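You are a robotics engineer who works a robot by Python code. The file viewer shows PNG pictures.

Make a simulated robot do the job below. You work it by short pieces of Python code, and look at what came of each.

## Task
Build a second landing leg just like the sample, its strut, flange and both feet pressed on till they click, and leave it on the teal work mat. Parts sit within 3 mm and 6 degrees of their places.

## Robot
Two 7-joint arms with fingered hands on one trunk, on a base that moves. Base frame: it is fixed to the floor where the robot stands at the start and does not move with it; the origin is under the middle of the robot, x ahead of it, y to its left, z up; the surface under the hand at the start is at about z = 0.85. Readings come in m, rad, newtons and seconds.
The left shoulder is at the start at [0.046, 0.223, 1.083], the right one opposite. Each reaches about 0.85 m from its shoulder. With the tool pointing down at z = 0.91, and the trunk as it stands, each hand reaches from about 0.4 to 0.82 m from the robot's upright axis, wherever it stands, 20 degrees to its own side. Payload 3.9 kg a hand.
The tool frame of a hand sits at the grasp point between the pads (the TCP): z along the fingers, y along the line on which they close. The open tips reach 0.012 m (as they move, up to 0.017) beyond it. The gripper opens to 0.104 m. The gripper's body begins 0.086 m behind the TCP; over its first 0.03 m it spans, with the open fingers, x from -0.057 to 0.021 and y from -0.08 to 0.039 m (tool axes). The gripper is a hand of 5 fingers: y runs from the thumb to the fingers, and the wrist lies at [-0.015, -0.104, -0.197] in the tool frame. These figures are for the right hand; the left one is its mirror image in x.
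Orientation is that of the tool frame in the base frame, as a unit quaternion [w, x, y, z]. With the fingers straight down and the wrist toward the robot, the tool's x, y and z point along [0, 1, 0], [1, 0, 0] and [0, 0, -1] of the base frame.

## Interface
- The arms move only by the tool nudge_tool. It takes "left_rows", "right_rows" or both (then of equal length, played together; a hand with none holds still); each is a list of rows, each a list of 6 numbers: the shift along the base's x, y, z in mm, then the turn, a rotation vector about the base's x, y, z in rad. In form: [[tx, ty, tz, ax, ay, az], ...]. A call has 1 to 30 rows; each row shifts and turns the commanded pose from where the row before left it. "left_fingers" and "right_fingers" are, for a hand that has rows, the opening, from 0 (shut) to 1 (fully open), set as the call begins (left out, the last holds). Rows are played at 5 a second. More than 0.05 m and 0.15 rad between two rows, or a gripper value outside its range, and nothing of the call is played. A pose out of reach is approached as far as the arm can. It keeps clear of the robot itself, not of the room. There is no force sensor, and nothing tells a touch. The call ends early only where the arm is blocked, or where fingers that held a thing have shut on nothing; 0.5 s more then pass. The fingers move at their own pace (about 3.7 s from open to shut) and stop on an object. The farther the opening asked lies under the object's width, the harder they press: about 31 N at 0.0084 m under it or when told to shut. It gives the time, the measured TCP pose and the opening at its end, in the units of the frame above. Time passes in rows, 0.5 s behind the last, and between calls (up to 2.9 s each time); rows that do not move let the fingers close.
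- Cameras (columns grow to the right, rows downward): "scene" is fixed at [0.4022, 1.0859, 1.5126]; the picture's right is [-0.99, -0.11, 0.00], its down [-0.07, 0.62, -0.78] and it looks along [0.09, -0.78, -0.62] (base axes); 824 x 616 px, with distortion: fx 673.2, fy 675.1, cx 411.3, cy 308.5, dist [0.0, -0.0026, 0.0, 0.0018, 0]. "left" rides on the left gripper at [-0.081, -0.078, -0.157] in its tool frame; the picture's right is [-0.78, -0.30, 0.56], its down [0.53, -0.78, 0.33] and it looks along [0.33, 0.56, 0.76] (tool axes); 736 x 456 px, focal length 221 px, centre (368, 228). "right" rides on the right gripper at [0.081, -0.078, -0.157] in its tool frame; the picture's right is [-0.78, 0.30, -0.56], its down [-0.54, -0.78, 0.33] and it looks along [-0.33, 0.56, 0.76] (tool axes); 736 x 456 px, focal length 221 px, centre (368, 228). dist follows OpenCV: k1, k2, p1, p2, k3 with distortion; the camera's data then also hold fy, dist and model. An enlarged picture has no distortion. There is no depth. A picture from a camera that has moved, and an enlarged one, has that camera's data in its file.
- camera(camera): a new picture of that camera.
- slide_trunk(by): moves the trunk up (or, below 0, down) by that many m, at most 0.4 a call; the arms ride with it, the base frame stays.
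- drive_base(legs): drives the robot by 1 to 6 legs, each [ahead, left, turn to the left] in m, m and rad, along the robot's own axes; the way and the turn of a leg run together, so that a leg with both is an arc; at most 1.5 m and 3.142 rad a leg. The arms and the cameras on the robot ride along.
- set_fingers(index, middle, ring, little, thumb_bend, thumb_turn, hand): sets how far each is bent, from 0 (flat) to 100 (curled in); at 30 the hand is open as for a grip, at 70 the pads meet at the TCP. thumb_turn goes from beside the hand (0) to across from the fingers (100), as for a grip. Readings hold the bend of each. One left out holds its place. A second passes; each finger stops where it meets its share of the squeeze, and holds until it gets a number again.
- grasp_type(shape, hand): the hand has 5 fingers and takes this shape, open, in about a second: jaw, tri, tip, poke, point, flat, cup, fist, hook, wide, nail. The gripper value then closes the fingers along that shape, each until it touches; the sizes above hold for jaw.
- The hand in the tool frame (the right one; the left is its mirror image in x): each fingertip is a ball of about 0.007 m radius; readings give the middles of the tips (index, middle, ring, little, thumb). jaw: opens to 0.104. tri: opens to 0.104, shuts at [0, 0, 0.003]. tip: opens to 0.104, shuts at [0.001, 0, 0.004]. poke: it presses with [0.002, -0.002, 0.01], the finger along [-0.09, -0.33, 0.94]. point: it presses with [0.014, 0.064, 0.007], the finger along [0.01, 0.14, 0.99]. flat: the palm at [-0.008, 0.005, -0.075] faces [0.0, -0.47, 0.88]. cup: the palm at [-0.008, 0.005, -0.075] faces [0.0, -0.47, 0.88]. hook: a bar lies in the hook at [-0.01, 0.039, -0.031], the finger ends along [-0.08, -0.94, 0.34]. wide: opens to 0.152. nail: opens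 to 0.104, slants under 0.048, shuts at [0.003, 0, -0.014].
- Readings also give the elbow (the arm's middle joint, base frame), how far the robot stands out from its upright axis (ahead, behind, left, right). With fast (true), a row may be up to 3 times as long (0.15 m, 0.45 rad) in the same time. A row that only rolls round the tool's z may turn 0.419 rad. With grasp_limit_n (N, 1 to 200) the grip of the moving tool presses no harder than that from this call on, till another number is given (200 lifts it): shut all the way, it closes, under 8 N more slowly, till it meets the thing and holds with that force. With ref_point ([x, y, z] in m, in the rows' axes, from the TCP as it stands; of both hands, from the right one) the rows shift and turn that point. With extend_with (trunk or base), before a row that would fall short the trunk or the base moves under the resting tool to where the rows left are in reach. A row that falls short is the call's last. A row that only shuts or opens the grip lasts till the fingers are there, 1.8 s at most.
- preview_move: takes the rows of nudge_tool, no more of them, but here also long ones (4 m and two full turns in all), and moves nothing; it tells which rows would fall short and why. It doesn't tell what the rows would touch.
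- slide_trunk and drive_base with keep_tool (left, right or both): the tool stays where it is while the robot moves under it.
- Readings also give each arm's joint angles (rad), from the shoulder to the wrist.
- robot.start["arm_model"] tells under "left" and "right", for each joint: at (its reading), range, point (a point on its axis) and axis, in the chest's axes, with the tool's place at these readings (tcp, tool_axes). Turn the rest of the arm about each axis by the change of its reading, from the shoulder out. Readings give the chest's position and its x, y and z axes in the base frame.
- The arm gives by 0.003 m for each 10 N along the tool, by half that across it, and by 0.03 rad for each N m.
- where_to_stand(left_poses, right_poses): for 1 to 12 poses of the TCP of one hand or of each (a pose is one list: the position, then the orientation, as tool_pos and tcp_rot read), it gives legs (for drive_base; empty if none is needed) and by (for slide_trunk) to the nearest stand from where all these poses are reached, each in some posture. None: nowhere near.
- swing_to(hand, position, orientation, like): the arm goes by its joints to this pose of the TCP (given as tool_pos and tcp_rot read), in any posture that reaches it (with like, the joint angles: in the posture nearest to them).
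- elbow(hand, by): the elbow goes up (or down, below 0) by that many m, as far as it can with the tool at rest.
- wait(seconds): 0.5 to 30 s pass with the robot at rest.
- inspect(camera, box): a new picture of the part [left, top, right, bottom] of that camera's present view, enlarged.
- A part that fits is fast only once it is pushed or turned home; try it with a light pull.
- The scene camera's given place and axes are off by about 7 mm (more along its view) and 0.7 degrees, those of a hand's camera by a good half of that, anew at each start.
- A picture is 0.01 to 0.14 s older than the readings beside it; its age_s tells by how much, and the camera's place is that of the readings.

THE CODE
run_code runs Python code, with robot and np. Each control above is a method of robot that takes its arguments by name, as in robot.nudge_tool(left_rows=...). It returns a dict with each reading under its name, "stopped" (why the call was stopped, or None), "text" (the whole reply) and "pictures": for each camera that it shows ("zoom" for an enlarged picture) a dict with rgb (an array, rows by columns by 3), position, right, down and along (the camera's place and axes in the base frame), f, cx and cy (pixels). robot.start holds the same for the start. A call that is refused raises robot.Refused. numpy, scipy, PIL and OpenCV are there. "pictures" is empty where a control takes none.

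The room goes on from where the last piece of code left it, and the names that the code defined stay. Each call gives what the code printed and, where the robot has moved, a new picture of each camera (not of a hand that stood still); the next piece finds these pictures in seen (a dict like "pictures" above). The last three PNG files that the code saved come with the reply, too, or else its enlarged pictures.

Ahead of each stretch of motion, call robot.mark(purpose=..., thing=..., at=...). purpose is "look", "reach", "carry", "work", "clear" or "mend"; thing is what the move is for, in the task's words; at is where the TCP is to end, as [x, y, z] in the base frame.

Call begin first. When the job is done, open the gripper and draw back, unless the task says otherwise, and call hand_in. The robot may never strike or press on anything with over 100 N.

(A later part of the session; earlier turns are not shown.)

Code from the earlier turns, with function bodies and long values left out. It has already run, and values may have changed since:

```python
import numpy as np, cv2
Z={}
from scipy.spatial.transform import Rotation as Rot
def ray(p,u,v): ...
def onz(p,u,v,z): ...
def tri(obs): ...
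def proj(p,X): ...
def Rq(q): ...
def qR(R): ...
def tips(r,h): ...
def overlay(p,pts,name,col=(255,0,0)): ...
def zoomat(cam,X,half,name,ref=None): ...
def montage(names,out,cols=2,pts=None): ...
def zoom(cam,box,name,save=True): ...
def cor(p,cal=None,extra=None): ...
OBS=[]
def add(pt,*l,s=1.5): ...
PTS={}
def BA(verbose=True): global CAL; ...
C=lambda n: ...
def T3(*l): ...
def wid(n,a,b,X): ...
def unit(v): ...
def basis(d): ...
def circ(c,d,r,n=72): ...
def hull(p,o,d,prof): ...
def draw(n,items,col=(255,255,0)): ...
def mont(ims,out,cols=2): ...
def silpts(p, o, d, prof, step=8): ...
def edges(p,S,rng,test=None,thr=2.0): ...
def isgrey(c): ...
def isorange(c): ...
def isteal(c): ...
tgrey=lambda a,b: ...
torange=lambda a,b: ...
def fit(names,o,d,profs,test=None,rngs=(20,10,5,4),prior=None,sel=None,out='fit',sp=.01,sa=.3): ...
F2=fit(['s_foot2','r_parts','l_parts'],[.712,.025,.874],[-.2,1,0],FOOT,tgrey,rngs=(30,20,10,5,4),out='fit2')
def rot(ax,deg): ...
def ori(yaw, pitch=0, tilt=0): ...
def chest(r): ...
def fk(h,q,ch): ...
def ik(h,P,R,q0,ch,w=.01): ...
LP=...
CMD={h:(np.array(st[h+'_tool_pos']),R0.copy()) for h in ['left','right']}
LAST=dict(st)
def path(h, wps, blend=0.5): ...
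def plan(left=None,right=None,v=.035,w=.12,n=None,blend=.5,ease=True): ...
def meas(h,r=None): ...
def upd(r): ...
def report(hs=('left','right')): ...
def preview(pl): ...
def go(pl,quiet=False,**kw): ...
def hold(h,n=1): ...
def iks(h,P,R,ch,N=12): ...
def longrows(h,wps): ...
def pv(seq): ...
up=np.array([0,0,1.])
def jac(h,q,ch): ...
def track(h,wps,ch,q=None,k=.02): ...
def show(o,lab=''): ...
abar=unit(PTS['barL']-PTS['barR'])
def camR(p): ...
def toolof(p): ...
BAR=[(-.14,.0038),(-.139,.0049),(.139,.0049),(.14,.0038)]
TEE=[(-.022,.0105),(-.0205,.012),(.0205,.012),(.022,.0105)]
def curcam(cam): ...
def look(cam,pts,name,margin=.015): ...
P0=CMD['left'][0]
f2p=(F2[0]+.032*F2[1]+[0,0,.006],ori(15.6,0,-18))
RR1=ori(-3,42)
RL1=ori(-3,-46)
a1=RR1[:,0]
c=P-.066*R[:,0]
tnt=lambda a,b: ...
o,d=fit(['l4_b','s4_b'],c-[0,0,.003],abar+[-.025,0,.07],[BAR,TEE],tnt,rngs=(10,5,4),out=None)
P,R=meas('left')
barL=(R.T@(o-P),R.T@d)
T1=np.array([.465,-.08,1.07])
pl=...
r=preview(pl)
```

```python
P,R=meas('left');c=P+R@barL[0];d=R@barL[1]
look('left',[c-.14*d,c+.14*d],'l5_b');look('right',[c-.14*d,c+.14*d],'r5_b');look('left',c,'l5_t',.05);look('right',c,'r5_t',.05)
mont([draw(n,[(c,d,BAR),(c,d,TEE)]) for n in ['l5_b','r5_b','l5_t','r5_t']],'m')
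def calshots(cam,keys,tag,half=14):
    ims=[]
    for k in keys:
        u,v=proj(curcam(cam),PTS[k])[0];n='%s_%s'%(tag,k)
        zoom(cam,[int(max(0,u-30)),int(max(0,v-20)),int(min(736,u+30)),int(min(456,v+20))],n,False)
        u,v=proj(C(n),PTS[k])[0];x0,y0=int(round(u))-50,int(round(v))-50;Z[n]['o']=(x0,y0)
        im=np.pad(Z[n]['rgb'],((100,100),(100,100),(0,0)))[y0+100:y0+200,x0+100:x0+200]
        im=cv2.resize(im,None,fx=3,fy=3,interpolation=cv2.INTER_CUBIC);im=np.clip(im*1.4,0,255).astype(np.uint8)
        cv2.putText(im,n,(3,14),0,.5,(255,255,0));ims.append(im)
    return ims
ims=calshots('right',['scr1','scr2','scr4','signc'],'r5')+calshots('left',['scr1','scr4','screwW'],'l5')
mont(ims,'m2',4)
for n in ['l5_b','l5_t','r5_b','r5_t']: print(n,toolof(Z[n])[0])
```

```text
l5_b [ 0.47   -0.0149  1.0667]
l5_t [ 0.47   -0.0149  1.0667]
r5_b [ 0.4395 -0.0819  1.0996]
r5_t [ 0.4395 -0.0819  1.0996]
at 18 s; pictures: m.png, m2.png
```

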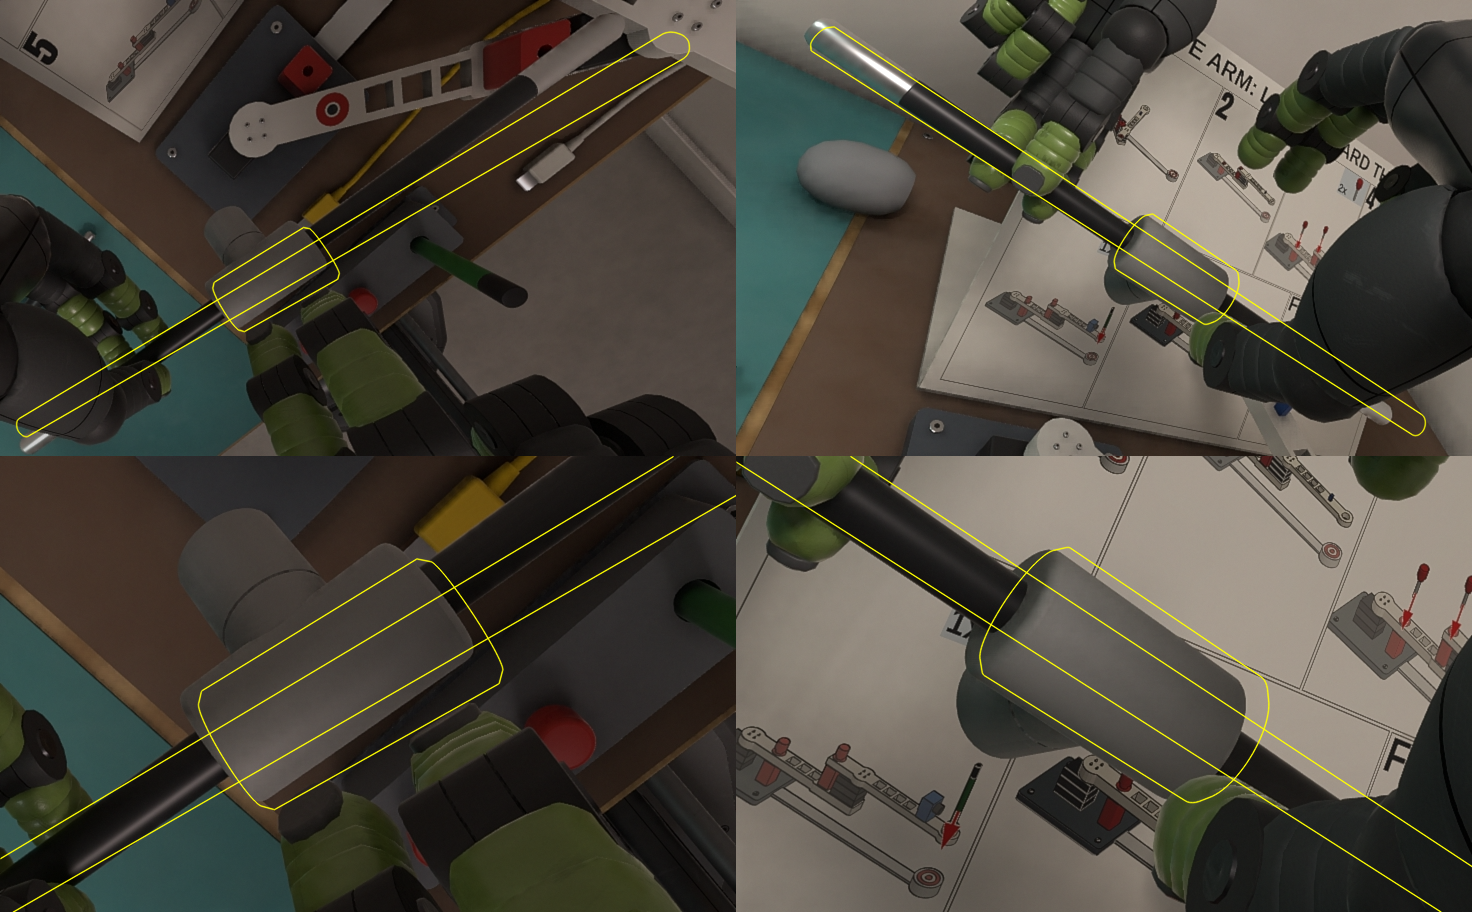

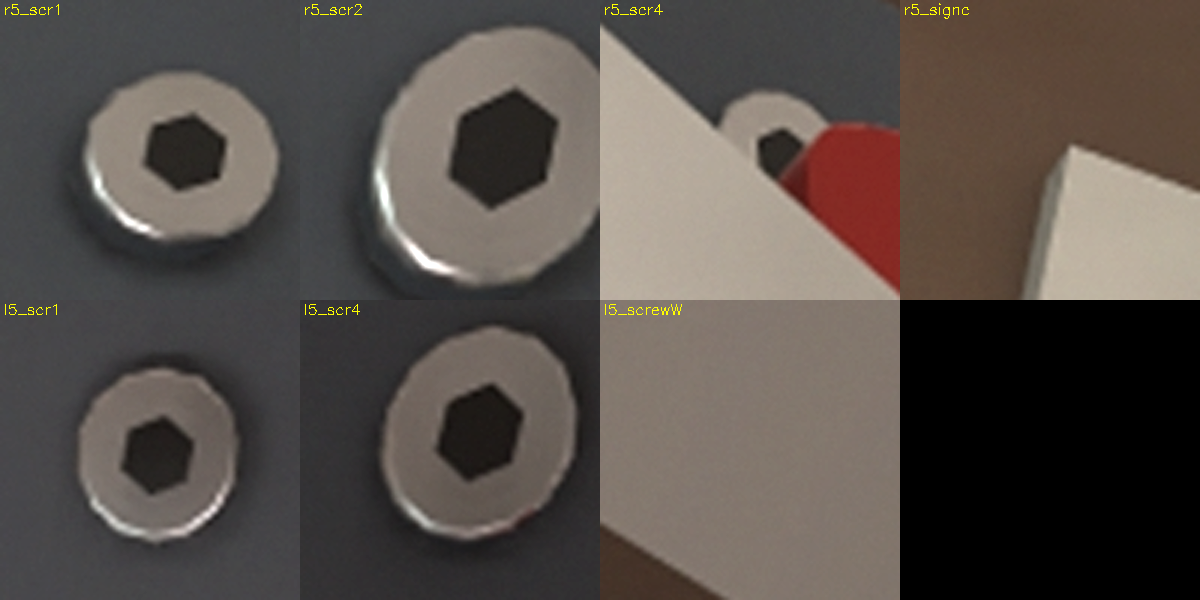

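```python
def addm(n,u,v,s=3):
    x0,y0=Z[n]['o'];OBS.append((n.split('_',1)[1],n,x0+((u%300)-1)/3,y0+((v%300)-1)/3,s))
addm('r5_scr1',185,152);addm('r5_scr2',504,149);addm('r5_scr4',781,155);addm('r5_signc',1072,146,4);addm('l5_scr1',158,455);addm('l5_scr4',480,432)
add('scr5',('r_rh',360,268),('r_A',485,119)) if False else None
BA(False)
# bar from hand-picked axis points, then edge fit
e1=T3(('l5_b',25,447),('r5_b',815-736,29));e2=T3(('l5_b',614,22),('r5_b',1388-736,414));print(e1,e2,np.linalg.norm(e1[0]-e2[0]))
c=(e1[0]+e2[0])/2;d=unit(e1[0]-e2[0])
def selbar(n,s,u,v):
    if n[0]=='l': return s<.045
    return s>-.02 and not(.04<s<.085)
o,d=fit(['l5_b','r5_b','l5_t','r5_t'],c,d,[[(-.14,.0049),(-.024,.0049)],[(.024,.0049),(.14,.0049)],TEE],None,rngs=(10,6,4,3),sel=selbar)
print('in L',R.T@(o-P),R.T@d)
SOCK=[(.013,.0105),(.036,.0105)]
PR,RR=meas('right')
s0=unit(R[:,1]-d*(d@R[:,1]))
mont([draw(n,[(o,rot(d,k)@s0,SOCK) for k in (0,)]) for n in ['l5_t','r5_t']]+[draw(n,[(o,rot(d,k)@s0,SOCK) for k in (10,)]) for n in ['l5_t','r5_t']],'m')
print('in R',RR.T@(o-PR),RR.T@d,RR.T@s0)
```

```text
scene [  3.3   1.4   9.9 -17.2   6.4  -7.6] sd [2.3 2.1 2.9 2.1 2.5 2.9]
left [ 0.5  6.1 -1.3  3.4 -3.8 -0.5] sd [0.8 0.9 0.9 3.1 2.8 2. ]
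right [-1.6  0.6  6.9 -6.6 -3.2 -1.3] sd [0.9 1.1 0.8 3.5 2.7 2.4]
rms 0.31774222244327166 []
(array([0.4708, 0.0606, 1.0746]), [0.6, 0.6]) (array([ 0.4647, -0.2173,  1.0459]), [0.5, 0.5]) 0.27945884566629764
fit [ 0.4677 -0.0776  1.0595] [0.0205 0.9938 0.1092] n [155, 88, 194, 97] med 0.42
in L [-0.0621  0.0053  0.004 ] [ 0.9932 -0.1042 -0.0525]
in R [ 0.0052 -0.0061  0.0497] [ 0.9933  0.0528 -0.1024] [0.0997 0.0519 0.9937]
at 18 s; pictures: fit.png, m.png
```

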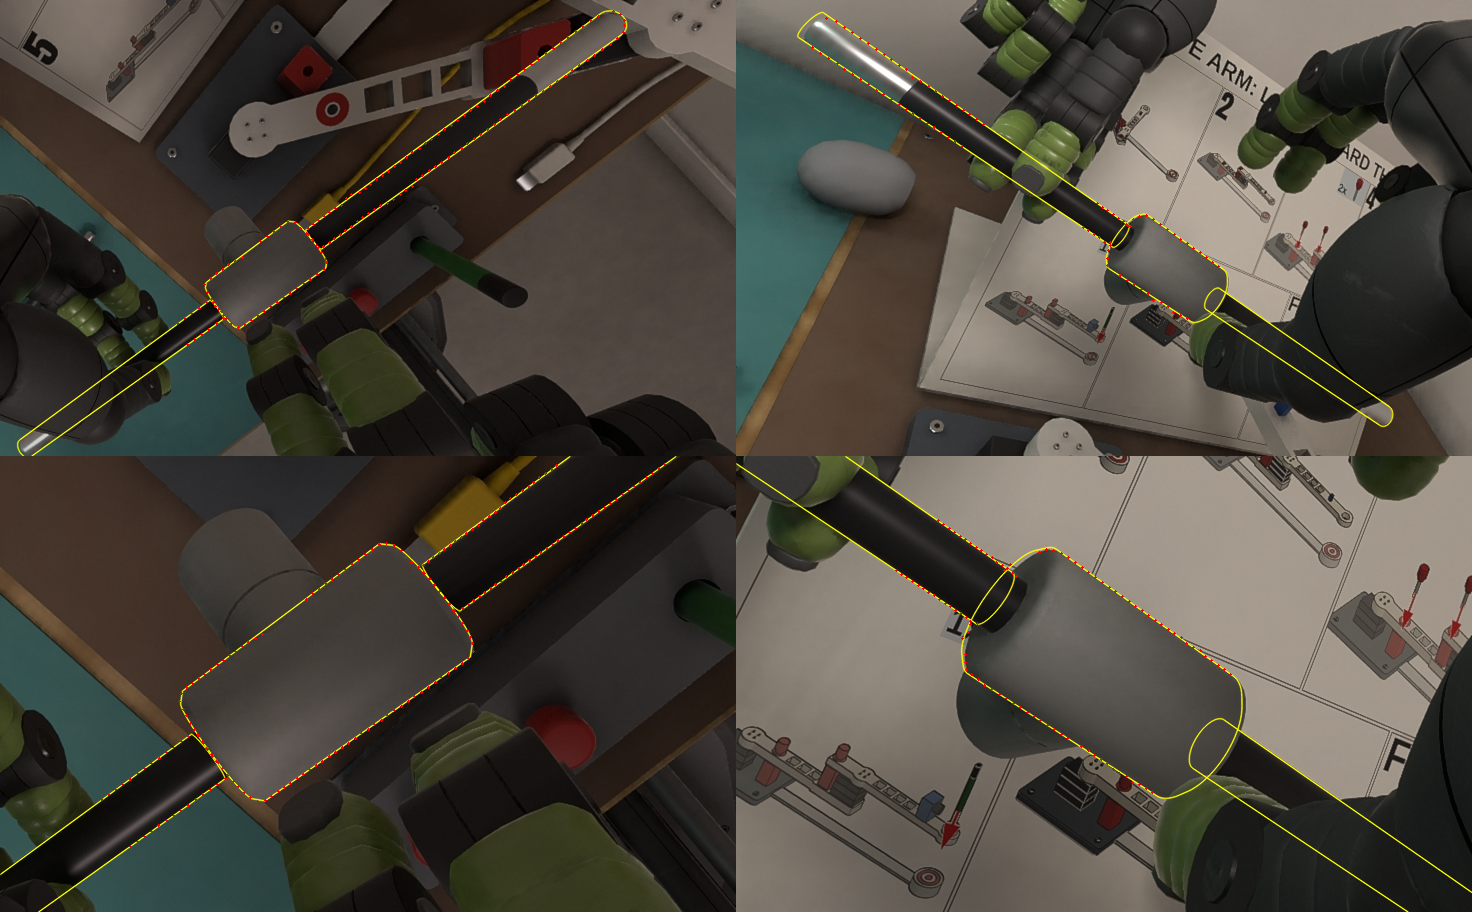

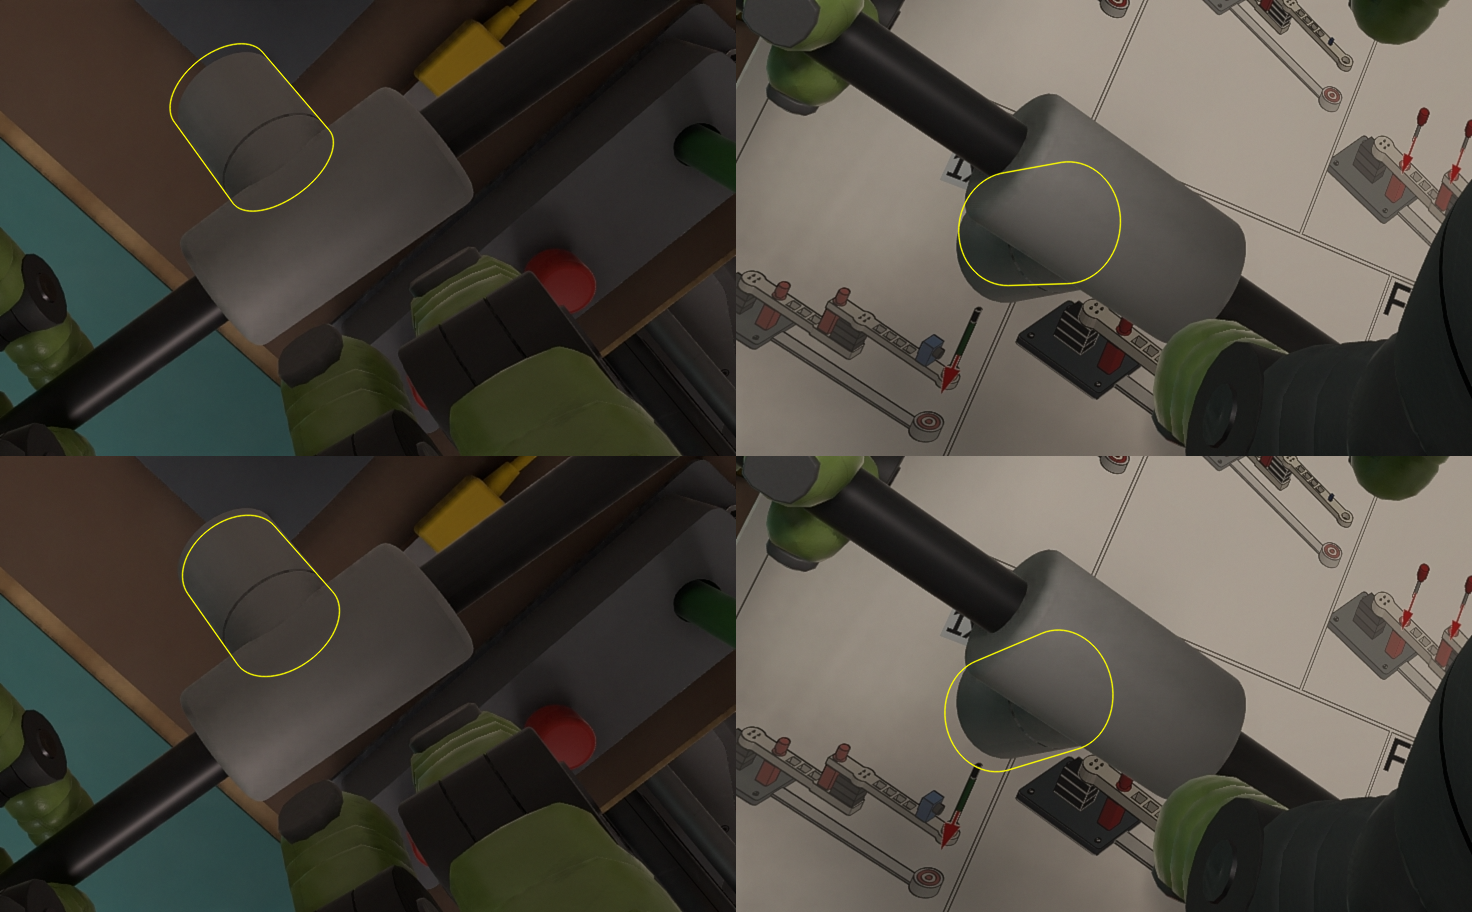

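```python
def align(a,b):
    a,b=unit(a),unit(b);c=np.cross(a,b);n=np.linalg.norm(c)
    return np.eye(3) if n<1e-9 else Rot.from_rotvec(c/n*np.arctan2(n,a@b)).as_matrix()
def best(h,pic=None):
    P,R=meas(h)
    if pic: 
        P2,R2=toolof(Z[pic]);P=(P+P2)/2
    return P,R
def rel(h,pt,to,dR=np.eye(3),P=None):
    # commanded pose that takes the carried point pt to 'to' while turning by dR
    P=meas(h)[0] if P is None else P
    return (CMD[h][0]+(to+dR@(P-pt))-P,dR@CMD[h][1])
PR,RR=toolof(Z['r5_t'])
tee_to=o+np.array([0,0,.005])
Lw=rel('left',o,tee_to,align(d,RR[:,0]))
Rw=rel('right',PR+RR@[0,0,.0035],tee_to,P=PR)
robot.mark(purpose='reach',thing='crossbar',at=Rw[0].tolist())
pl=plan(left=[Lw],right=[Rw],v=.012,w=.04)
r=preview(pl)
if 'every row' in r['text']:
    go(pl)
    PR,RR=meas('right');c=tee_to;d=RR[:,0]
    look('left',[c-.14*d,c+.14*d],'l6_b');look('right',[c-.14*d,c+.14*d],'r6_b');look('left',c,'l6_t',.05);look('right',c,'r6_t',.05)
    def selbar(n,s,u,v):
        if n[0]=='l': return s<-.04 or .015<s<.045
        return s>0 and not(.04<s<.085)
    o,d=fit(['l6_b','r6_b','l6_t','r6_t'],c,d,[[(-.14,.0049),(-.024,.0049)],[(.024,.0049),(.139,.0049)],TEE],None,rngs=(12,6,4,3),sel=selbar)
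    PR,RR=toolof(Z['r6_t']);print('in R',RR.T@(o-PR),RR.T@d,LAST['right_fingertips'])
```

```text
6 rows: every row is in reach
left fingertips at the last pose, as now bent (base frame): [[0.474, -0.023, 1.06], [0.475, -0.002, 1.06], [0.518, 0.013, 1.114], [0.522, 0.025, 1.116], [0.463, -0.012, 1.074]]
right fingertips at the last pose, as now bent (base frame): [[0.491, -0.068, 1.088], [0.49, -0.086, 1.088], [0.42, -0.098, 1.105], [0.414, -0.109, 1.109], [0.44, -0.074, 1.044]]
t 19.5 stopped None
left [ 0.4713 -0.0147  1.0685] err mm [ 1.  -0.8  0.4] deg [0.02 0.2  0.41] w 0.0023 bend [70.0, 68.0, 100.0, 100.0, 67.0, 100.0] q [ 1.69  0.12 -1.41  1.02  1.75 -1.78  0.87] elb [0.35 0.24 1.22]
right [ 0.4651 -0.0757  1.0686] err mm [ 0.9 -1.6  1.4] deg [-0.09  0.24  0.1 ] w 0.0519 bend [50.0, 50.0, 95.0, 96.0, 50.0, 100.0] q [ 2.05  0.38 -2.17  2.36 -2.78  1.73 -0.93] elb [ 0.3  -0.33  1.31]
fit [ 0.4678 -0.0769  1.064 ] [ 0.0534  0.9984 -0.0162] n [32, 44, 19, 24] med 0.96
in R [ 0.     -0.0003  0.0043] [ 0.9999 -0.008   0.0125] [[0.0084, 0.0336, 0.0042], [-0.0089, 0.0327, 0.0044], [-0.0244, -0.0069, -0.0546], [-0.0362, -0.0079, -0.0621], [0.0, -0.0339, 0.0026]]
at 20 s; pictures: scene, right, left, fit.png
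```

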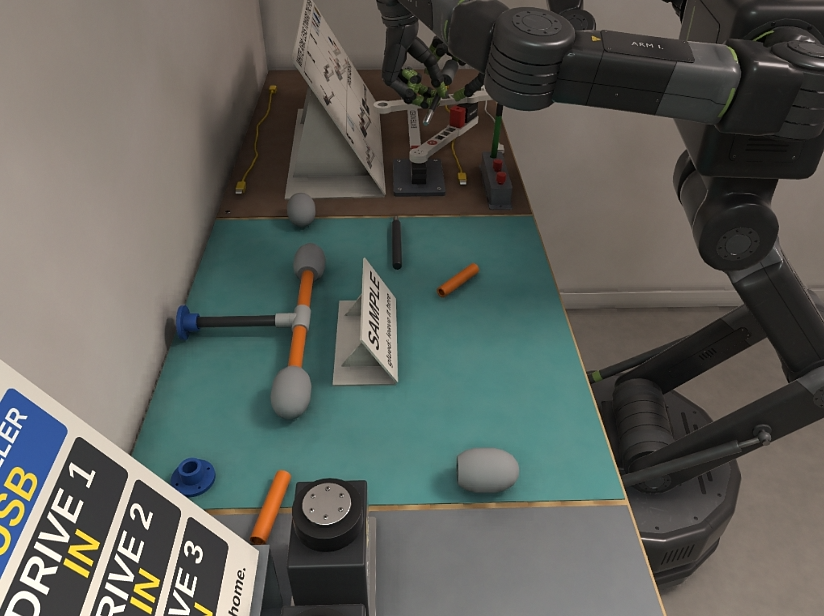

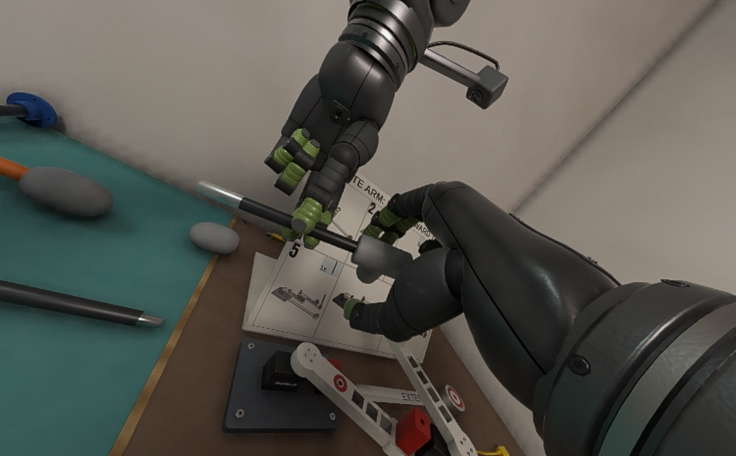

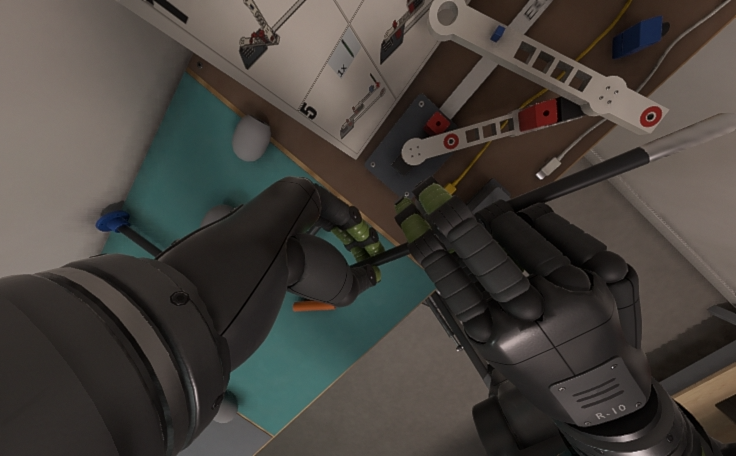

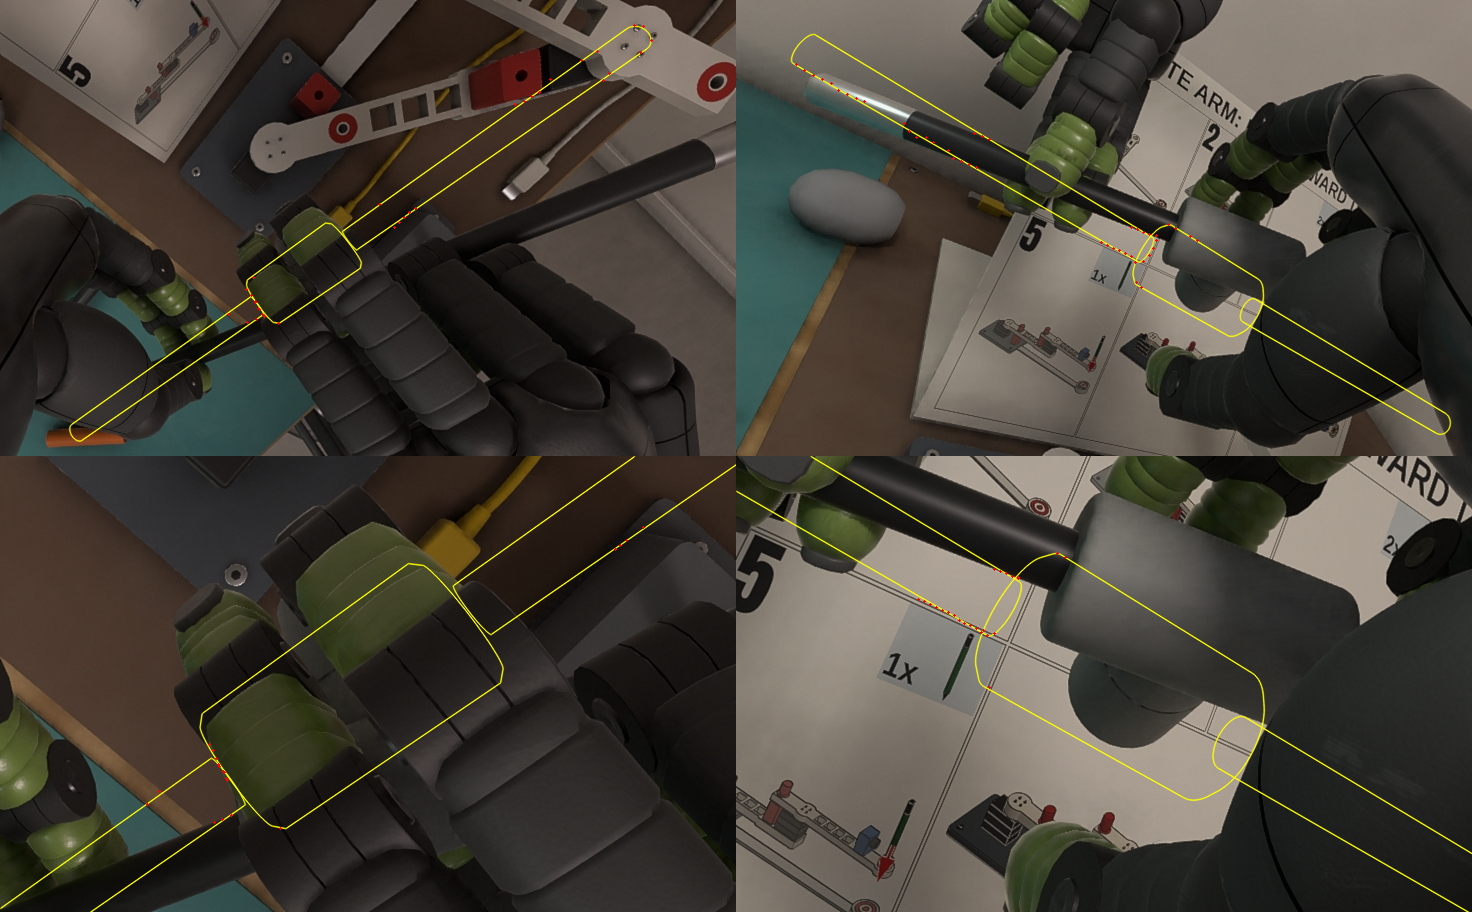

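```python
print(LAST['left_fingertips'])
def plane(n,a,b):
    p=C(n);o,d1=ray(p,*a);o,d2=ray(p,*b);return o,unit(np.cross(d1,d2))
o1,n1=plane('l6_b',(220,343),(708,155));o2,n2=plane('r6_b',(910-736,126),(1172-736,226))
d=unit(np.cross(n1,n2));d*=np.sign(d[1])
oo,dd=ray(C('r6_b'),910-736,126);X=oo+dd*((o1-oo)@n1)/(dd@n1);c=X-.109*d;print(c,d)
look('left',[c-.14*d,c+.14*d],'l6_b');look('right',[c-.14*d,c+.14*d],'r6_b');look('right',c,'r6_t',.05);look('scene',[c-.14*d,c+.14*d],'s6_b',.04)
def selbar(n,s,u,v):
    if n[0]=='l': return s<-.06 or .025<s<.05
    if n[0]=='s': return s>.09
    return s>-.01 and not(.05<s<.08)
o,d=fit(['l6_b','r6_b','s6_b','r6_t'],c,d,[[(-.14,.0049),(-.024,.0049)],[(.024,.0049),(.139,.0049)],TEE],None,rngs=(8,6,4,3),sel=selbar)
PR,RR=toolof(Z['r6_t']);print('in R',RR.T@(o-PR),RR.T@d);P,R=toolof(Z['l6_b']);print('in L',R.T@(o-P),R.T@d,R.T@(o+.063*d-P))
look('left',P,'l6_g',.025);look('right',P,'r6_g',.025);mont([Z['l6_g']['rgb'],Z['r6_g']['rgb']],'m')
```

```text
[[-0.0108, 0.006, 0.0032], [0.0071, 0.0089, 0.0042], [0.0258, -0.0039, -0.0661], [0.0371, -0.0054, -0.0699], [0.003, -0.0101, 0.002]]
[ 0.4596 -0.0726  1.0834] [ 0.1935  0.9455 -0.2618]
fit [ 0.4592 -0.0727  1.0829] [ 0.1902  0.9497 -0.2486] n [89, 89, 21, 100] med 0.4
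in R [ 0.0037  0.0057 -0.0156] [ 0.9586 -0.0592  0.2785]
in L [-0.0594 -0.0109  0.0005] [0.9831 0.1825 0.0129] [0.0026 0.0006 0.0013]
at 20 s; pictures: fit.png, m.png
```

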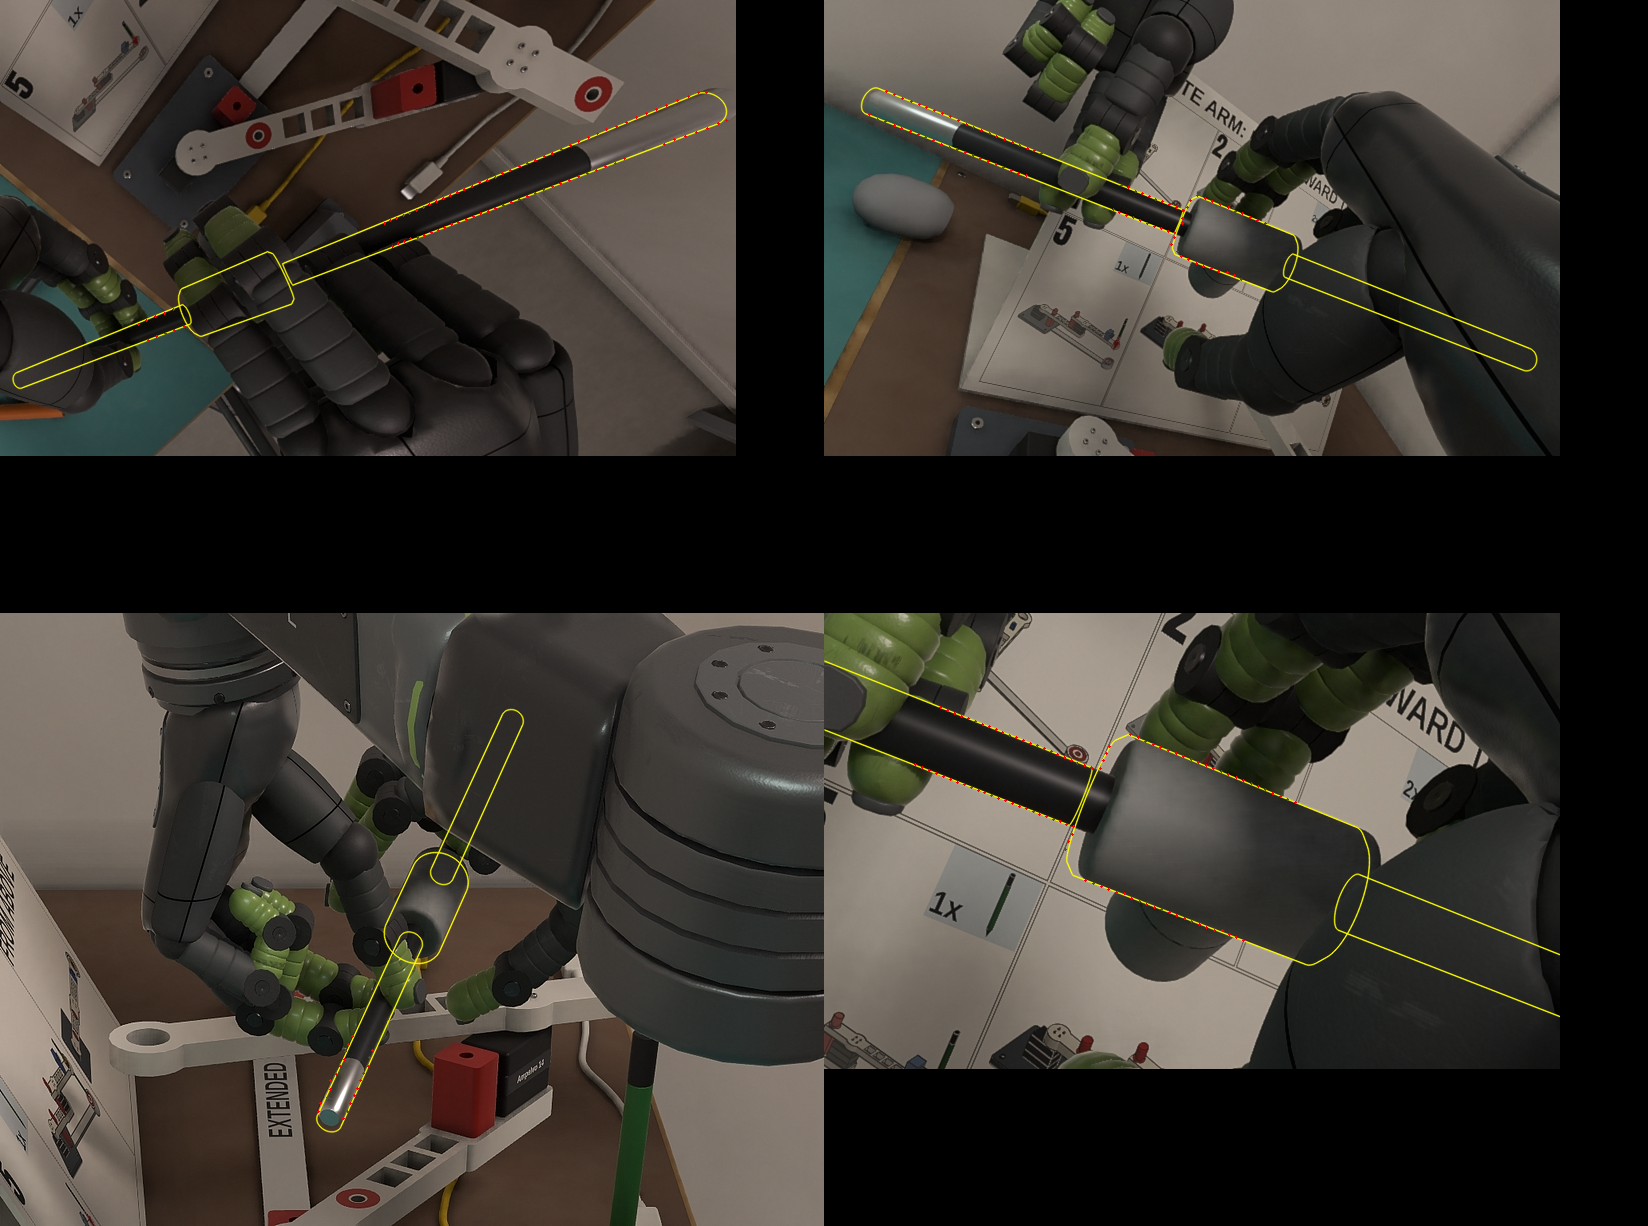

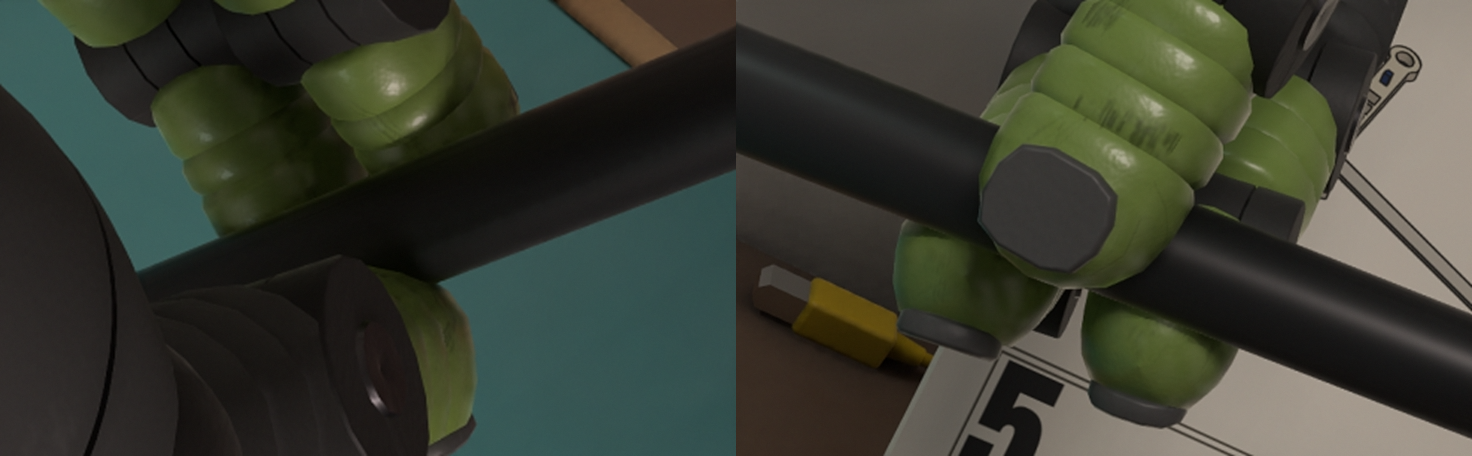

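```python
o=o-.0015*d
tee_to=PR+RR@[0,0,.0035]
Lw=rel('left',o,tee_to,align(d,RR[:,0]),P=P)
robot.mark(purpose='carry',thing='crossbar',at=Lw[0].tolist())
pl=plan(left=[Lw],v=.012,w=.06)
r=preview(pl)
BARP=[[(-.14,.0049),(-.024,.0049)],[(.024,.0049),(.139,.0049),(.14,.0038)],TEE]
if 'every row' in r['text']:
    go(pl);print(LAST['left_fingertips'])
    c=tee_to;d=RR[:,0]
    look('left',[c-.14*d,c+.14*d],'l7_b');look('right',[c-.14*d,c+.14*d],'r7_b');look('right',c,'r7_t',.05);look('scene',[c-.14*d,c+.14*d],'s7_b',.04)
    o,d=fit(['l7_b','r7_b','s7_b','r7_t'],c,d,BARP,None,rngs=(12,6,4,3),sel=selbar)
    PR,RR=toolof(Z['r7_t']);print('in R',RR.T@(o-PR),RR.T@d)
```

```text
7 rows: every row is in reach
left fingertips at the last pose, as now bent (base frame): [[0.474, -0.022, 1.058], [0.474, -0.005, 1.057], [0.514, 0.007, 1.118], [0.516, 0.019, 1.123], [0.463, -0.012, 1.071]]
t 21.4 stopped None
left [ 0.4708 -0.0144  1.066 ] err mm [ 0.5 -0.7  1. ] deg [-0.05 -0.18 -0.12] w 0.0026 bend [70.0, 69.0, 100.0, 100.0, 67.0, 100.0] q [ 1.77  0.   -1.56  0.93  1.75 -1.87  1.01] elb [0.34 0.2  1.24]
[[-0.0089, 0.0067, 0.0027], [0.0092, 0.0093, 0.0034], [0.0258, -0.0039, -0.0661], [0.0371, -0.0054, -0.0699], [-0.0006, -0.0095, 0.0024]]
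fit [ 0.4657 -0.0775  1.0637] [0.0723 0.9972 0.0212] n [40, 99, 13, 107] med 0.44
in R [-0.0007 -0.0019  0.0028] [ 0.9995  0.0309 -0.0022]
at 21 s; pictures: scene, left, fit.png
```

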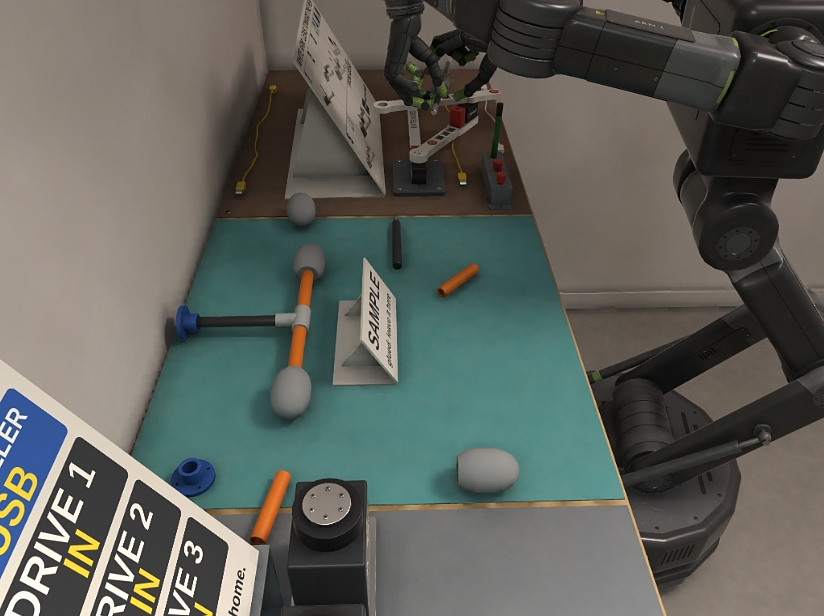

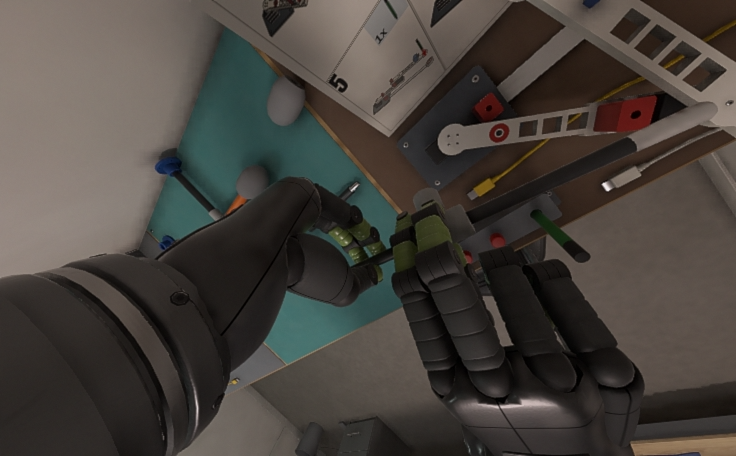

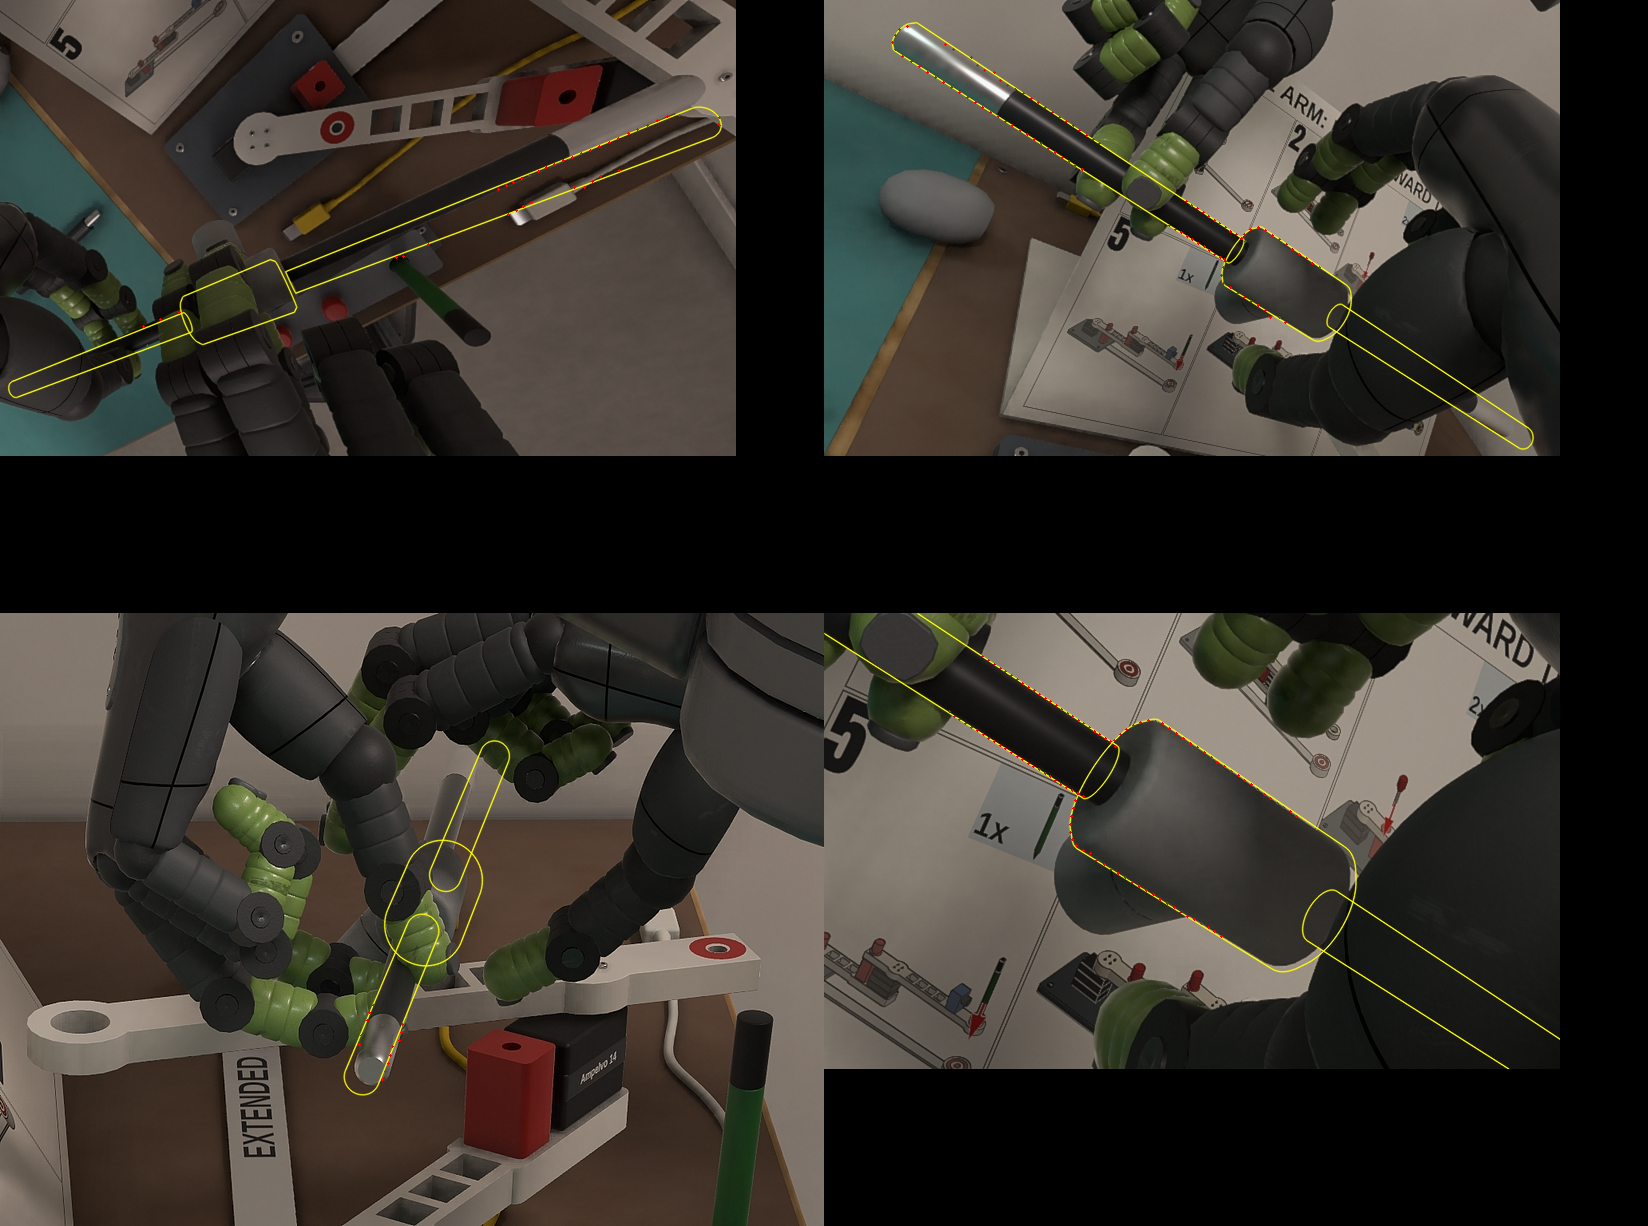

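```python
e1=T3(('s7_b',372,1071-613),('r7_b',906-824,36));e2=T3(('l7_b',693,84),('s7_b',455,785-613));print(e1,e2,np.linalg.norm(e1[0]-e2[0]))
c=(e1[0]+e2[0])/2;d=unit(e1[0]-e2[0])
look('left',[c-.14*d,c+.14*d],'l8_b');look('right',[c-.14*d,c+.14*d],'r8_b');look('right',c,'r8_t',.05);look('scene',[c-.14*d,c+.14*d],'s8_b',.02)
def selbar(n,s,u,v):
    if n[0]=='l': return s<-.03 or .025<s<.05
    if n[0]=='s': return s>.09 or s<-.08
    return s>-.01 and not(.05<s<.08)
for k in '78':
    o,d=fit(['l%s_b'%k,'r%s_b'%k,'s%s_b'%k,'r%s_t'%k],c,unit(e1[0]-e2[0]),BARP,None,rngs=(8,6,4,3),sel=selbar)
    PR,RR=toolof(Z['r%s_t'%k]);print('in R',RR.T@(o-PR),RR.T@d)
```

```text
(array([0.4729, 0.0603, 1.0681]), [0.2, 0.2]) (array([ 0.466 , -0.2236,  1.0497]), [2.9, 2.9]) 0.28450756478427247
fit [ 0.4683 -0.0808  1.0601] [0.0344 0.9977 0.0587] n [111, 80, 23, 39] med 0.91
in R [-0.0038 -0.0022  0.0073] [ 0.9981  0.0277 -0.0554]
fit [ 0.4682 -0.0808  1.0595] [0.0364 0.9974 0.0619] n [112, 85, 32, 41] med 1.0
in R [-0.0038 -0.0027  0.0077] [ 0.9979  0.0312 -0.0565]
at 21 s; pictures: fit.png
```

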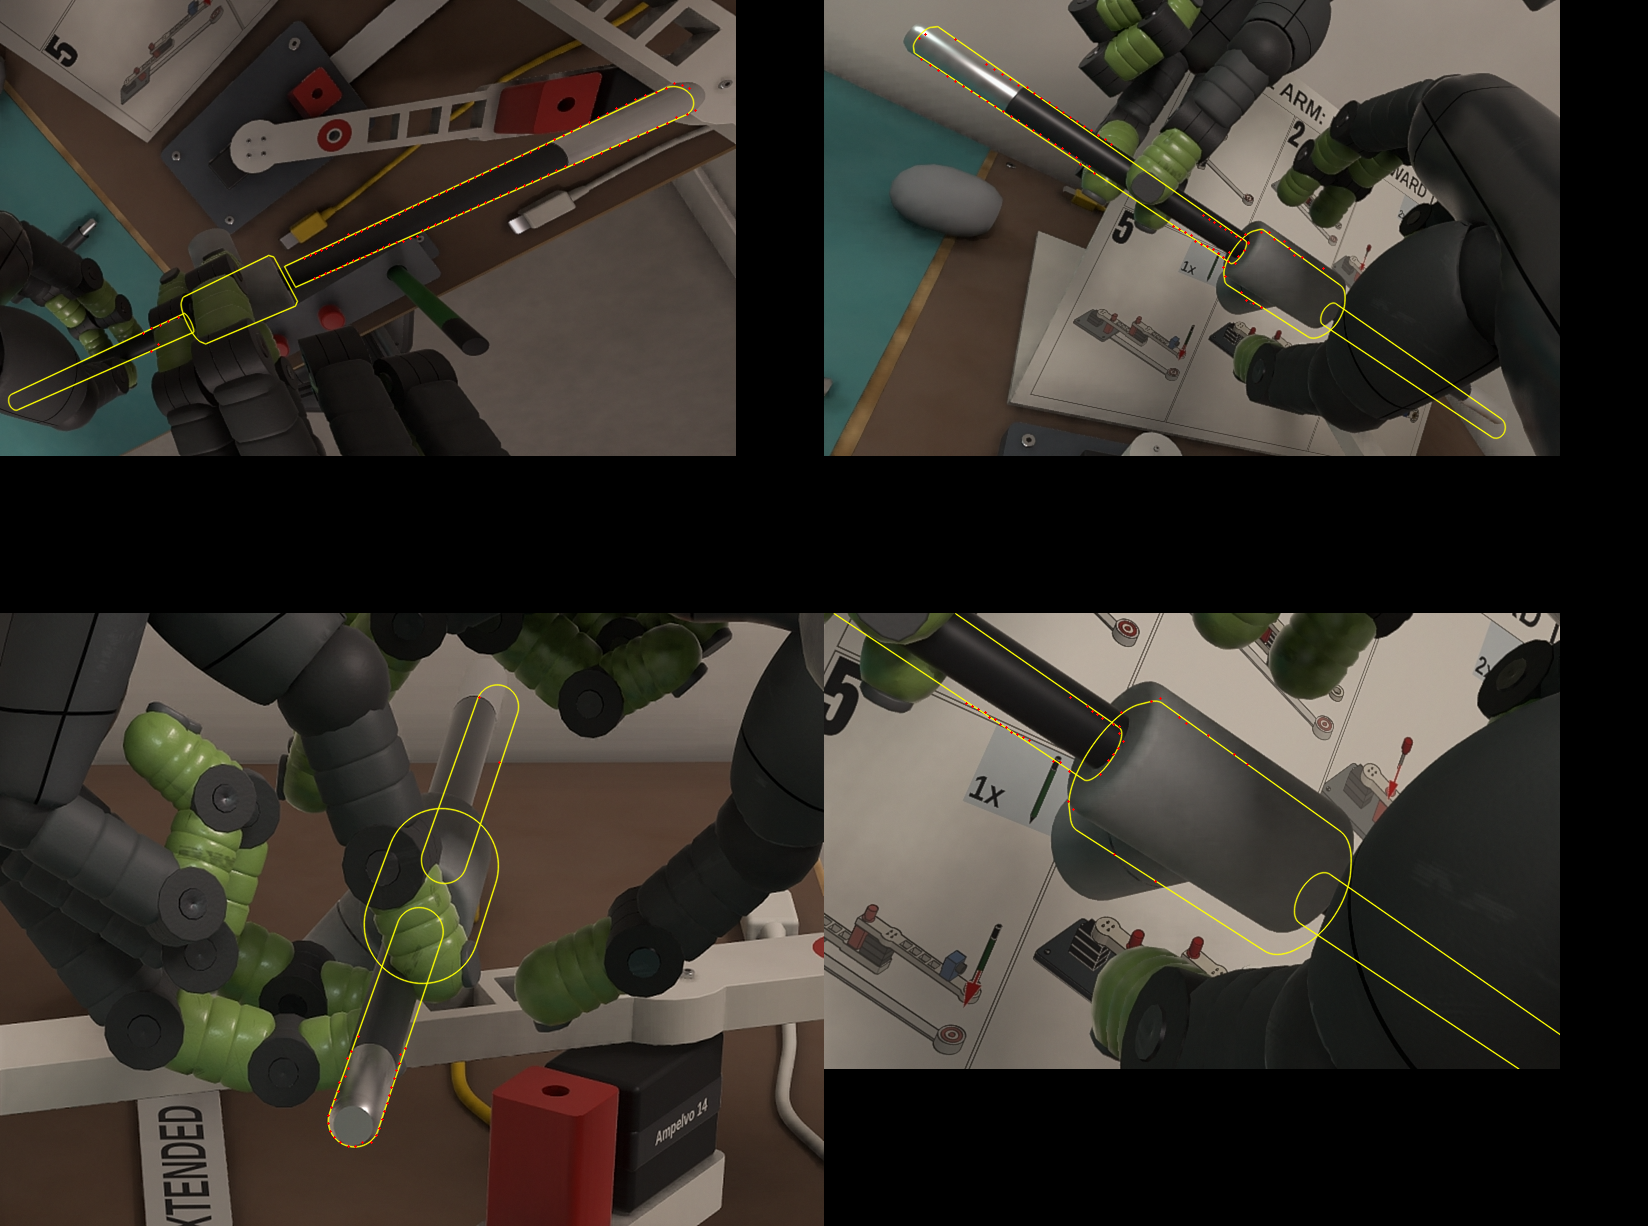

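```python
pls=[plane('l8_b',(300,273),(562,153)),plane('r8_b',(1013-824,99),(1236-824,245)),plane('s8_b',(352,1125-613),(474,712-613))]
for i,j in((0,1),(0,2),(1,2)):
    (o1,n1),(o2,n2)=pls[i],pls[j];dd=unit(np.cross(n1,n2));dd*=np.sign(dd[1])
    X=np.linalg.solve(np.array([n1,n2,RR[:,0]]),[n1@o1,n2@o2,RR[:,0]@PR]);print(i,j,RR.T@(X-PR),RR.T@dd,np.degrees(np.arccos(abs(n1@n2))))
    if j==1: c,d0=X,dd
o,d=fit(['l8_b','r8_b','s8_b','r8_t'],c-.002*d0,d0,BARP,None,rngs=(10,8,6,4,3),sel=selbar)
print('in R',RR.T@(o-PR),RR.T@d)
```

```text
0 1 [ 0.     -0.0011  0.0059] [ 0.9986  0.0118 -0.0512] 88.90118366383311
0 2 [-0.      0.0015  0.0046] [ 0.9987  0.0086 -0.0496] 34.94663648793979
1 2 [-0.     -0.0002  0.0077] [ 0.9985  0.0107 -0.0535] 53.95480727164241
fit [ 0.4695 -0.079   1.0622] [0.0273 0.9989 0.0387] n [118, 97, 51, 108] med 0.41
in R [-0.0019 -0.      0.0065] [ 0.9989  0.009  -0.0453]
at 21 s; pictures: fit.png
```

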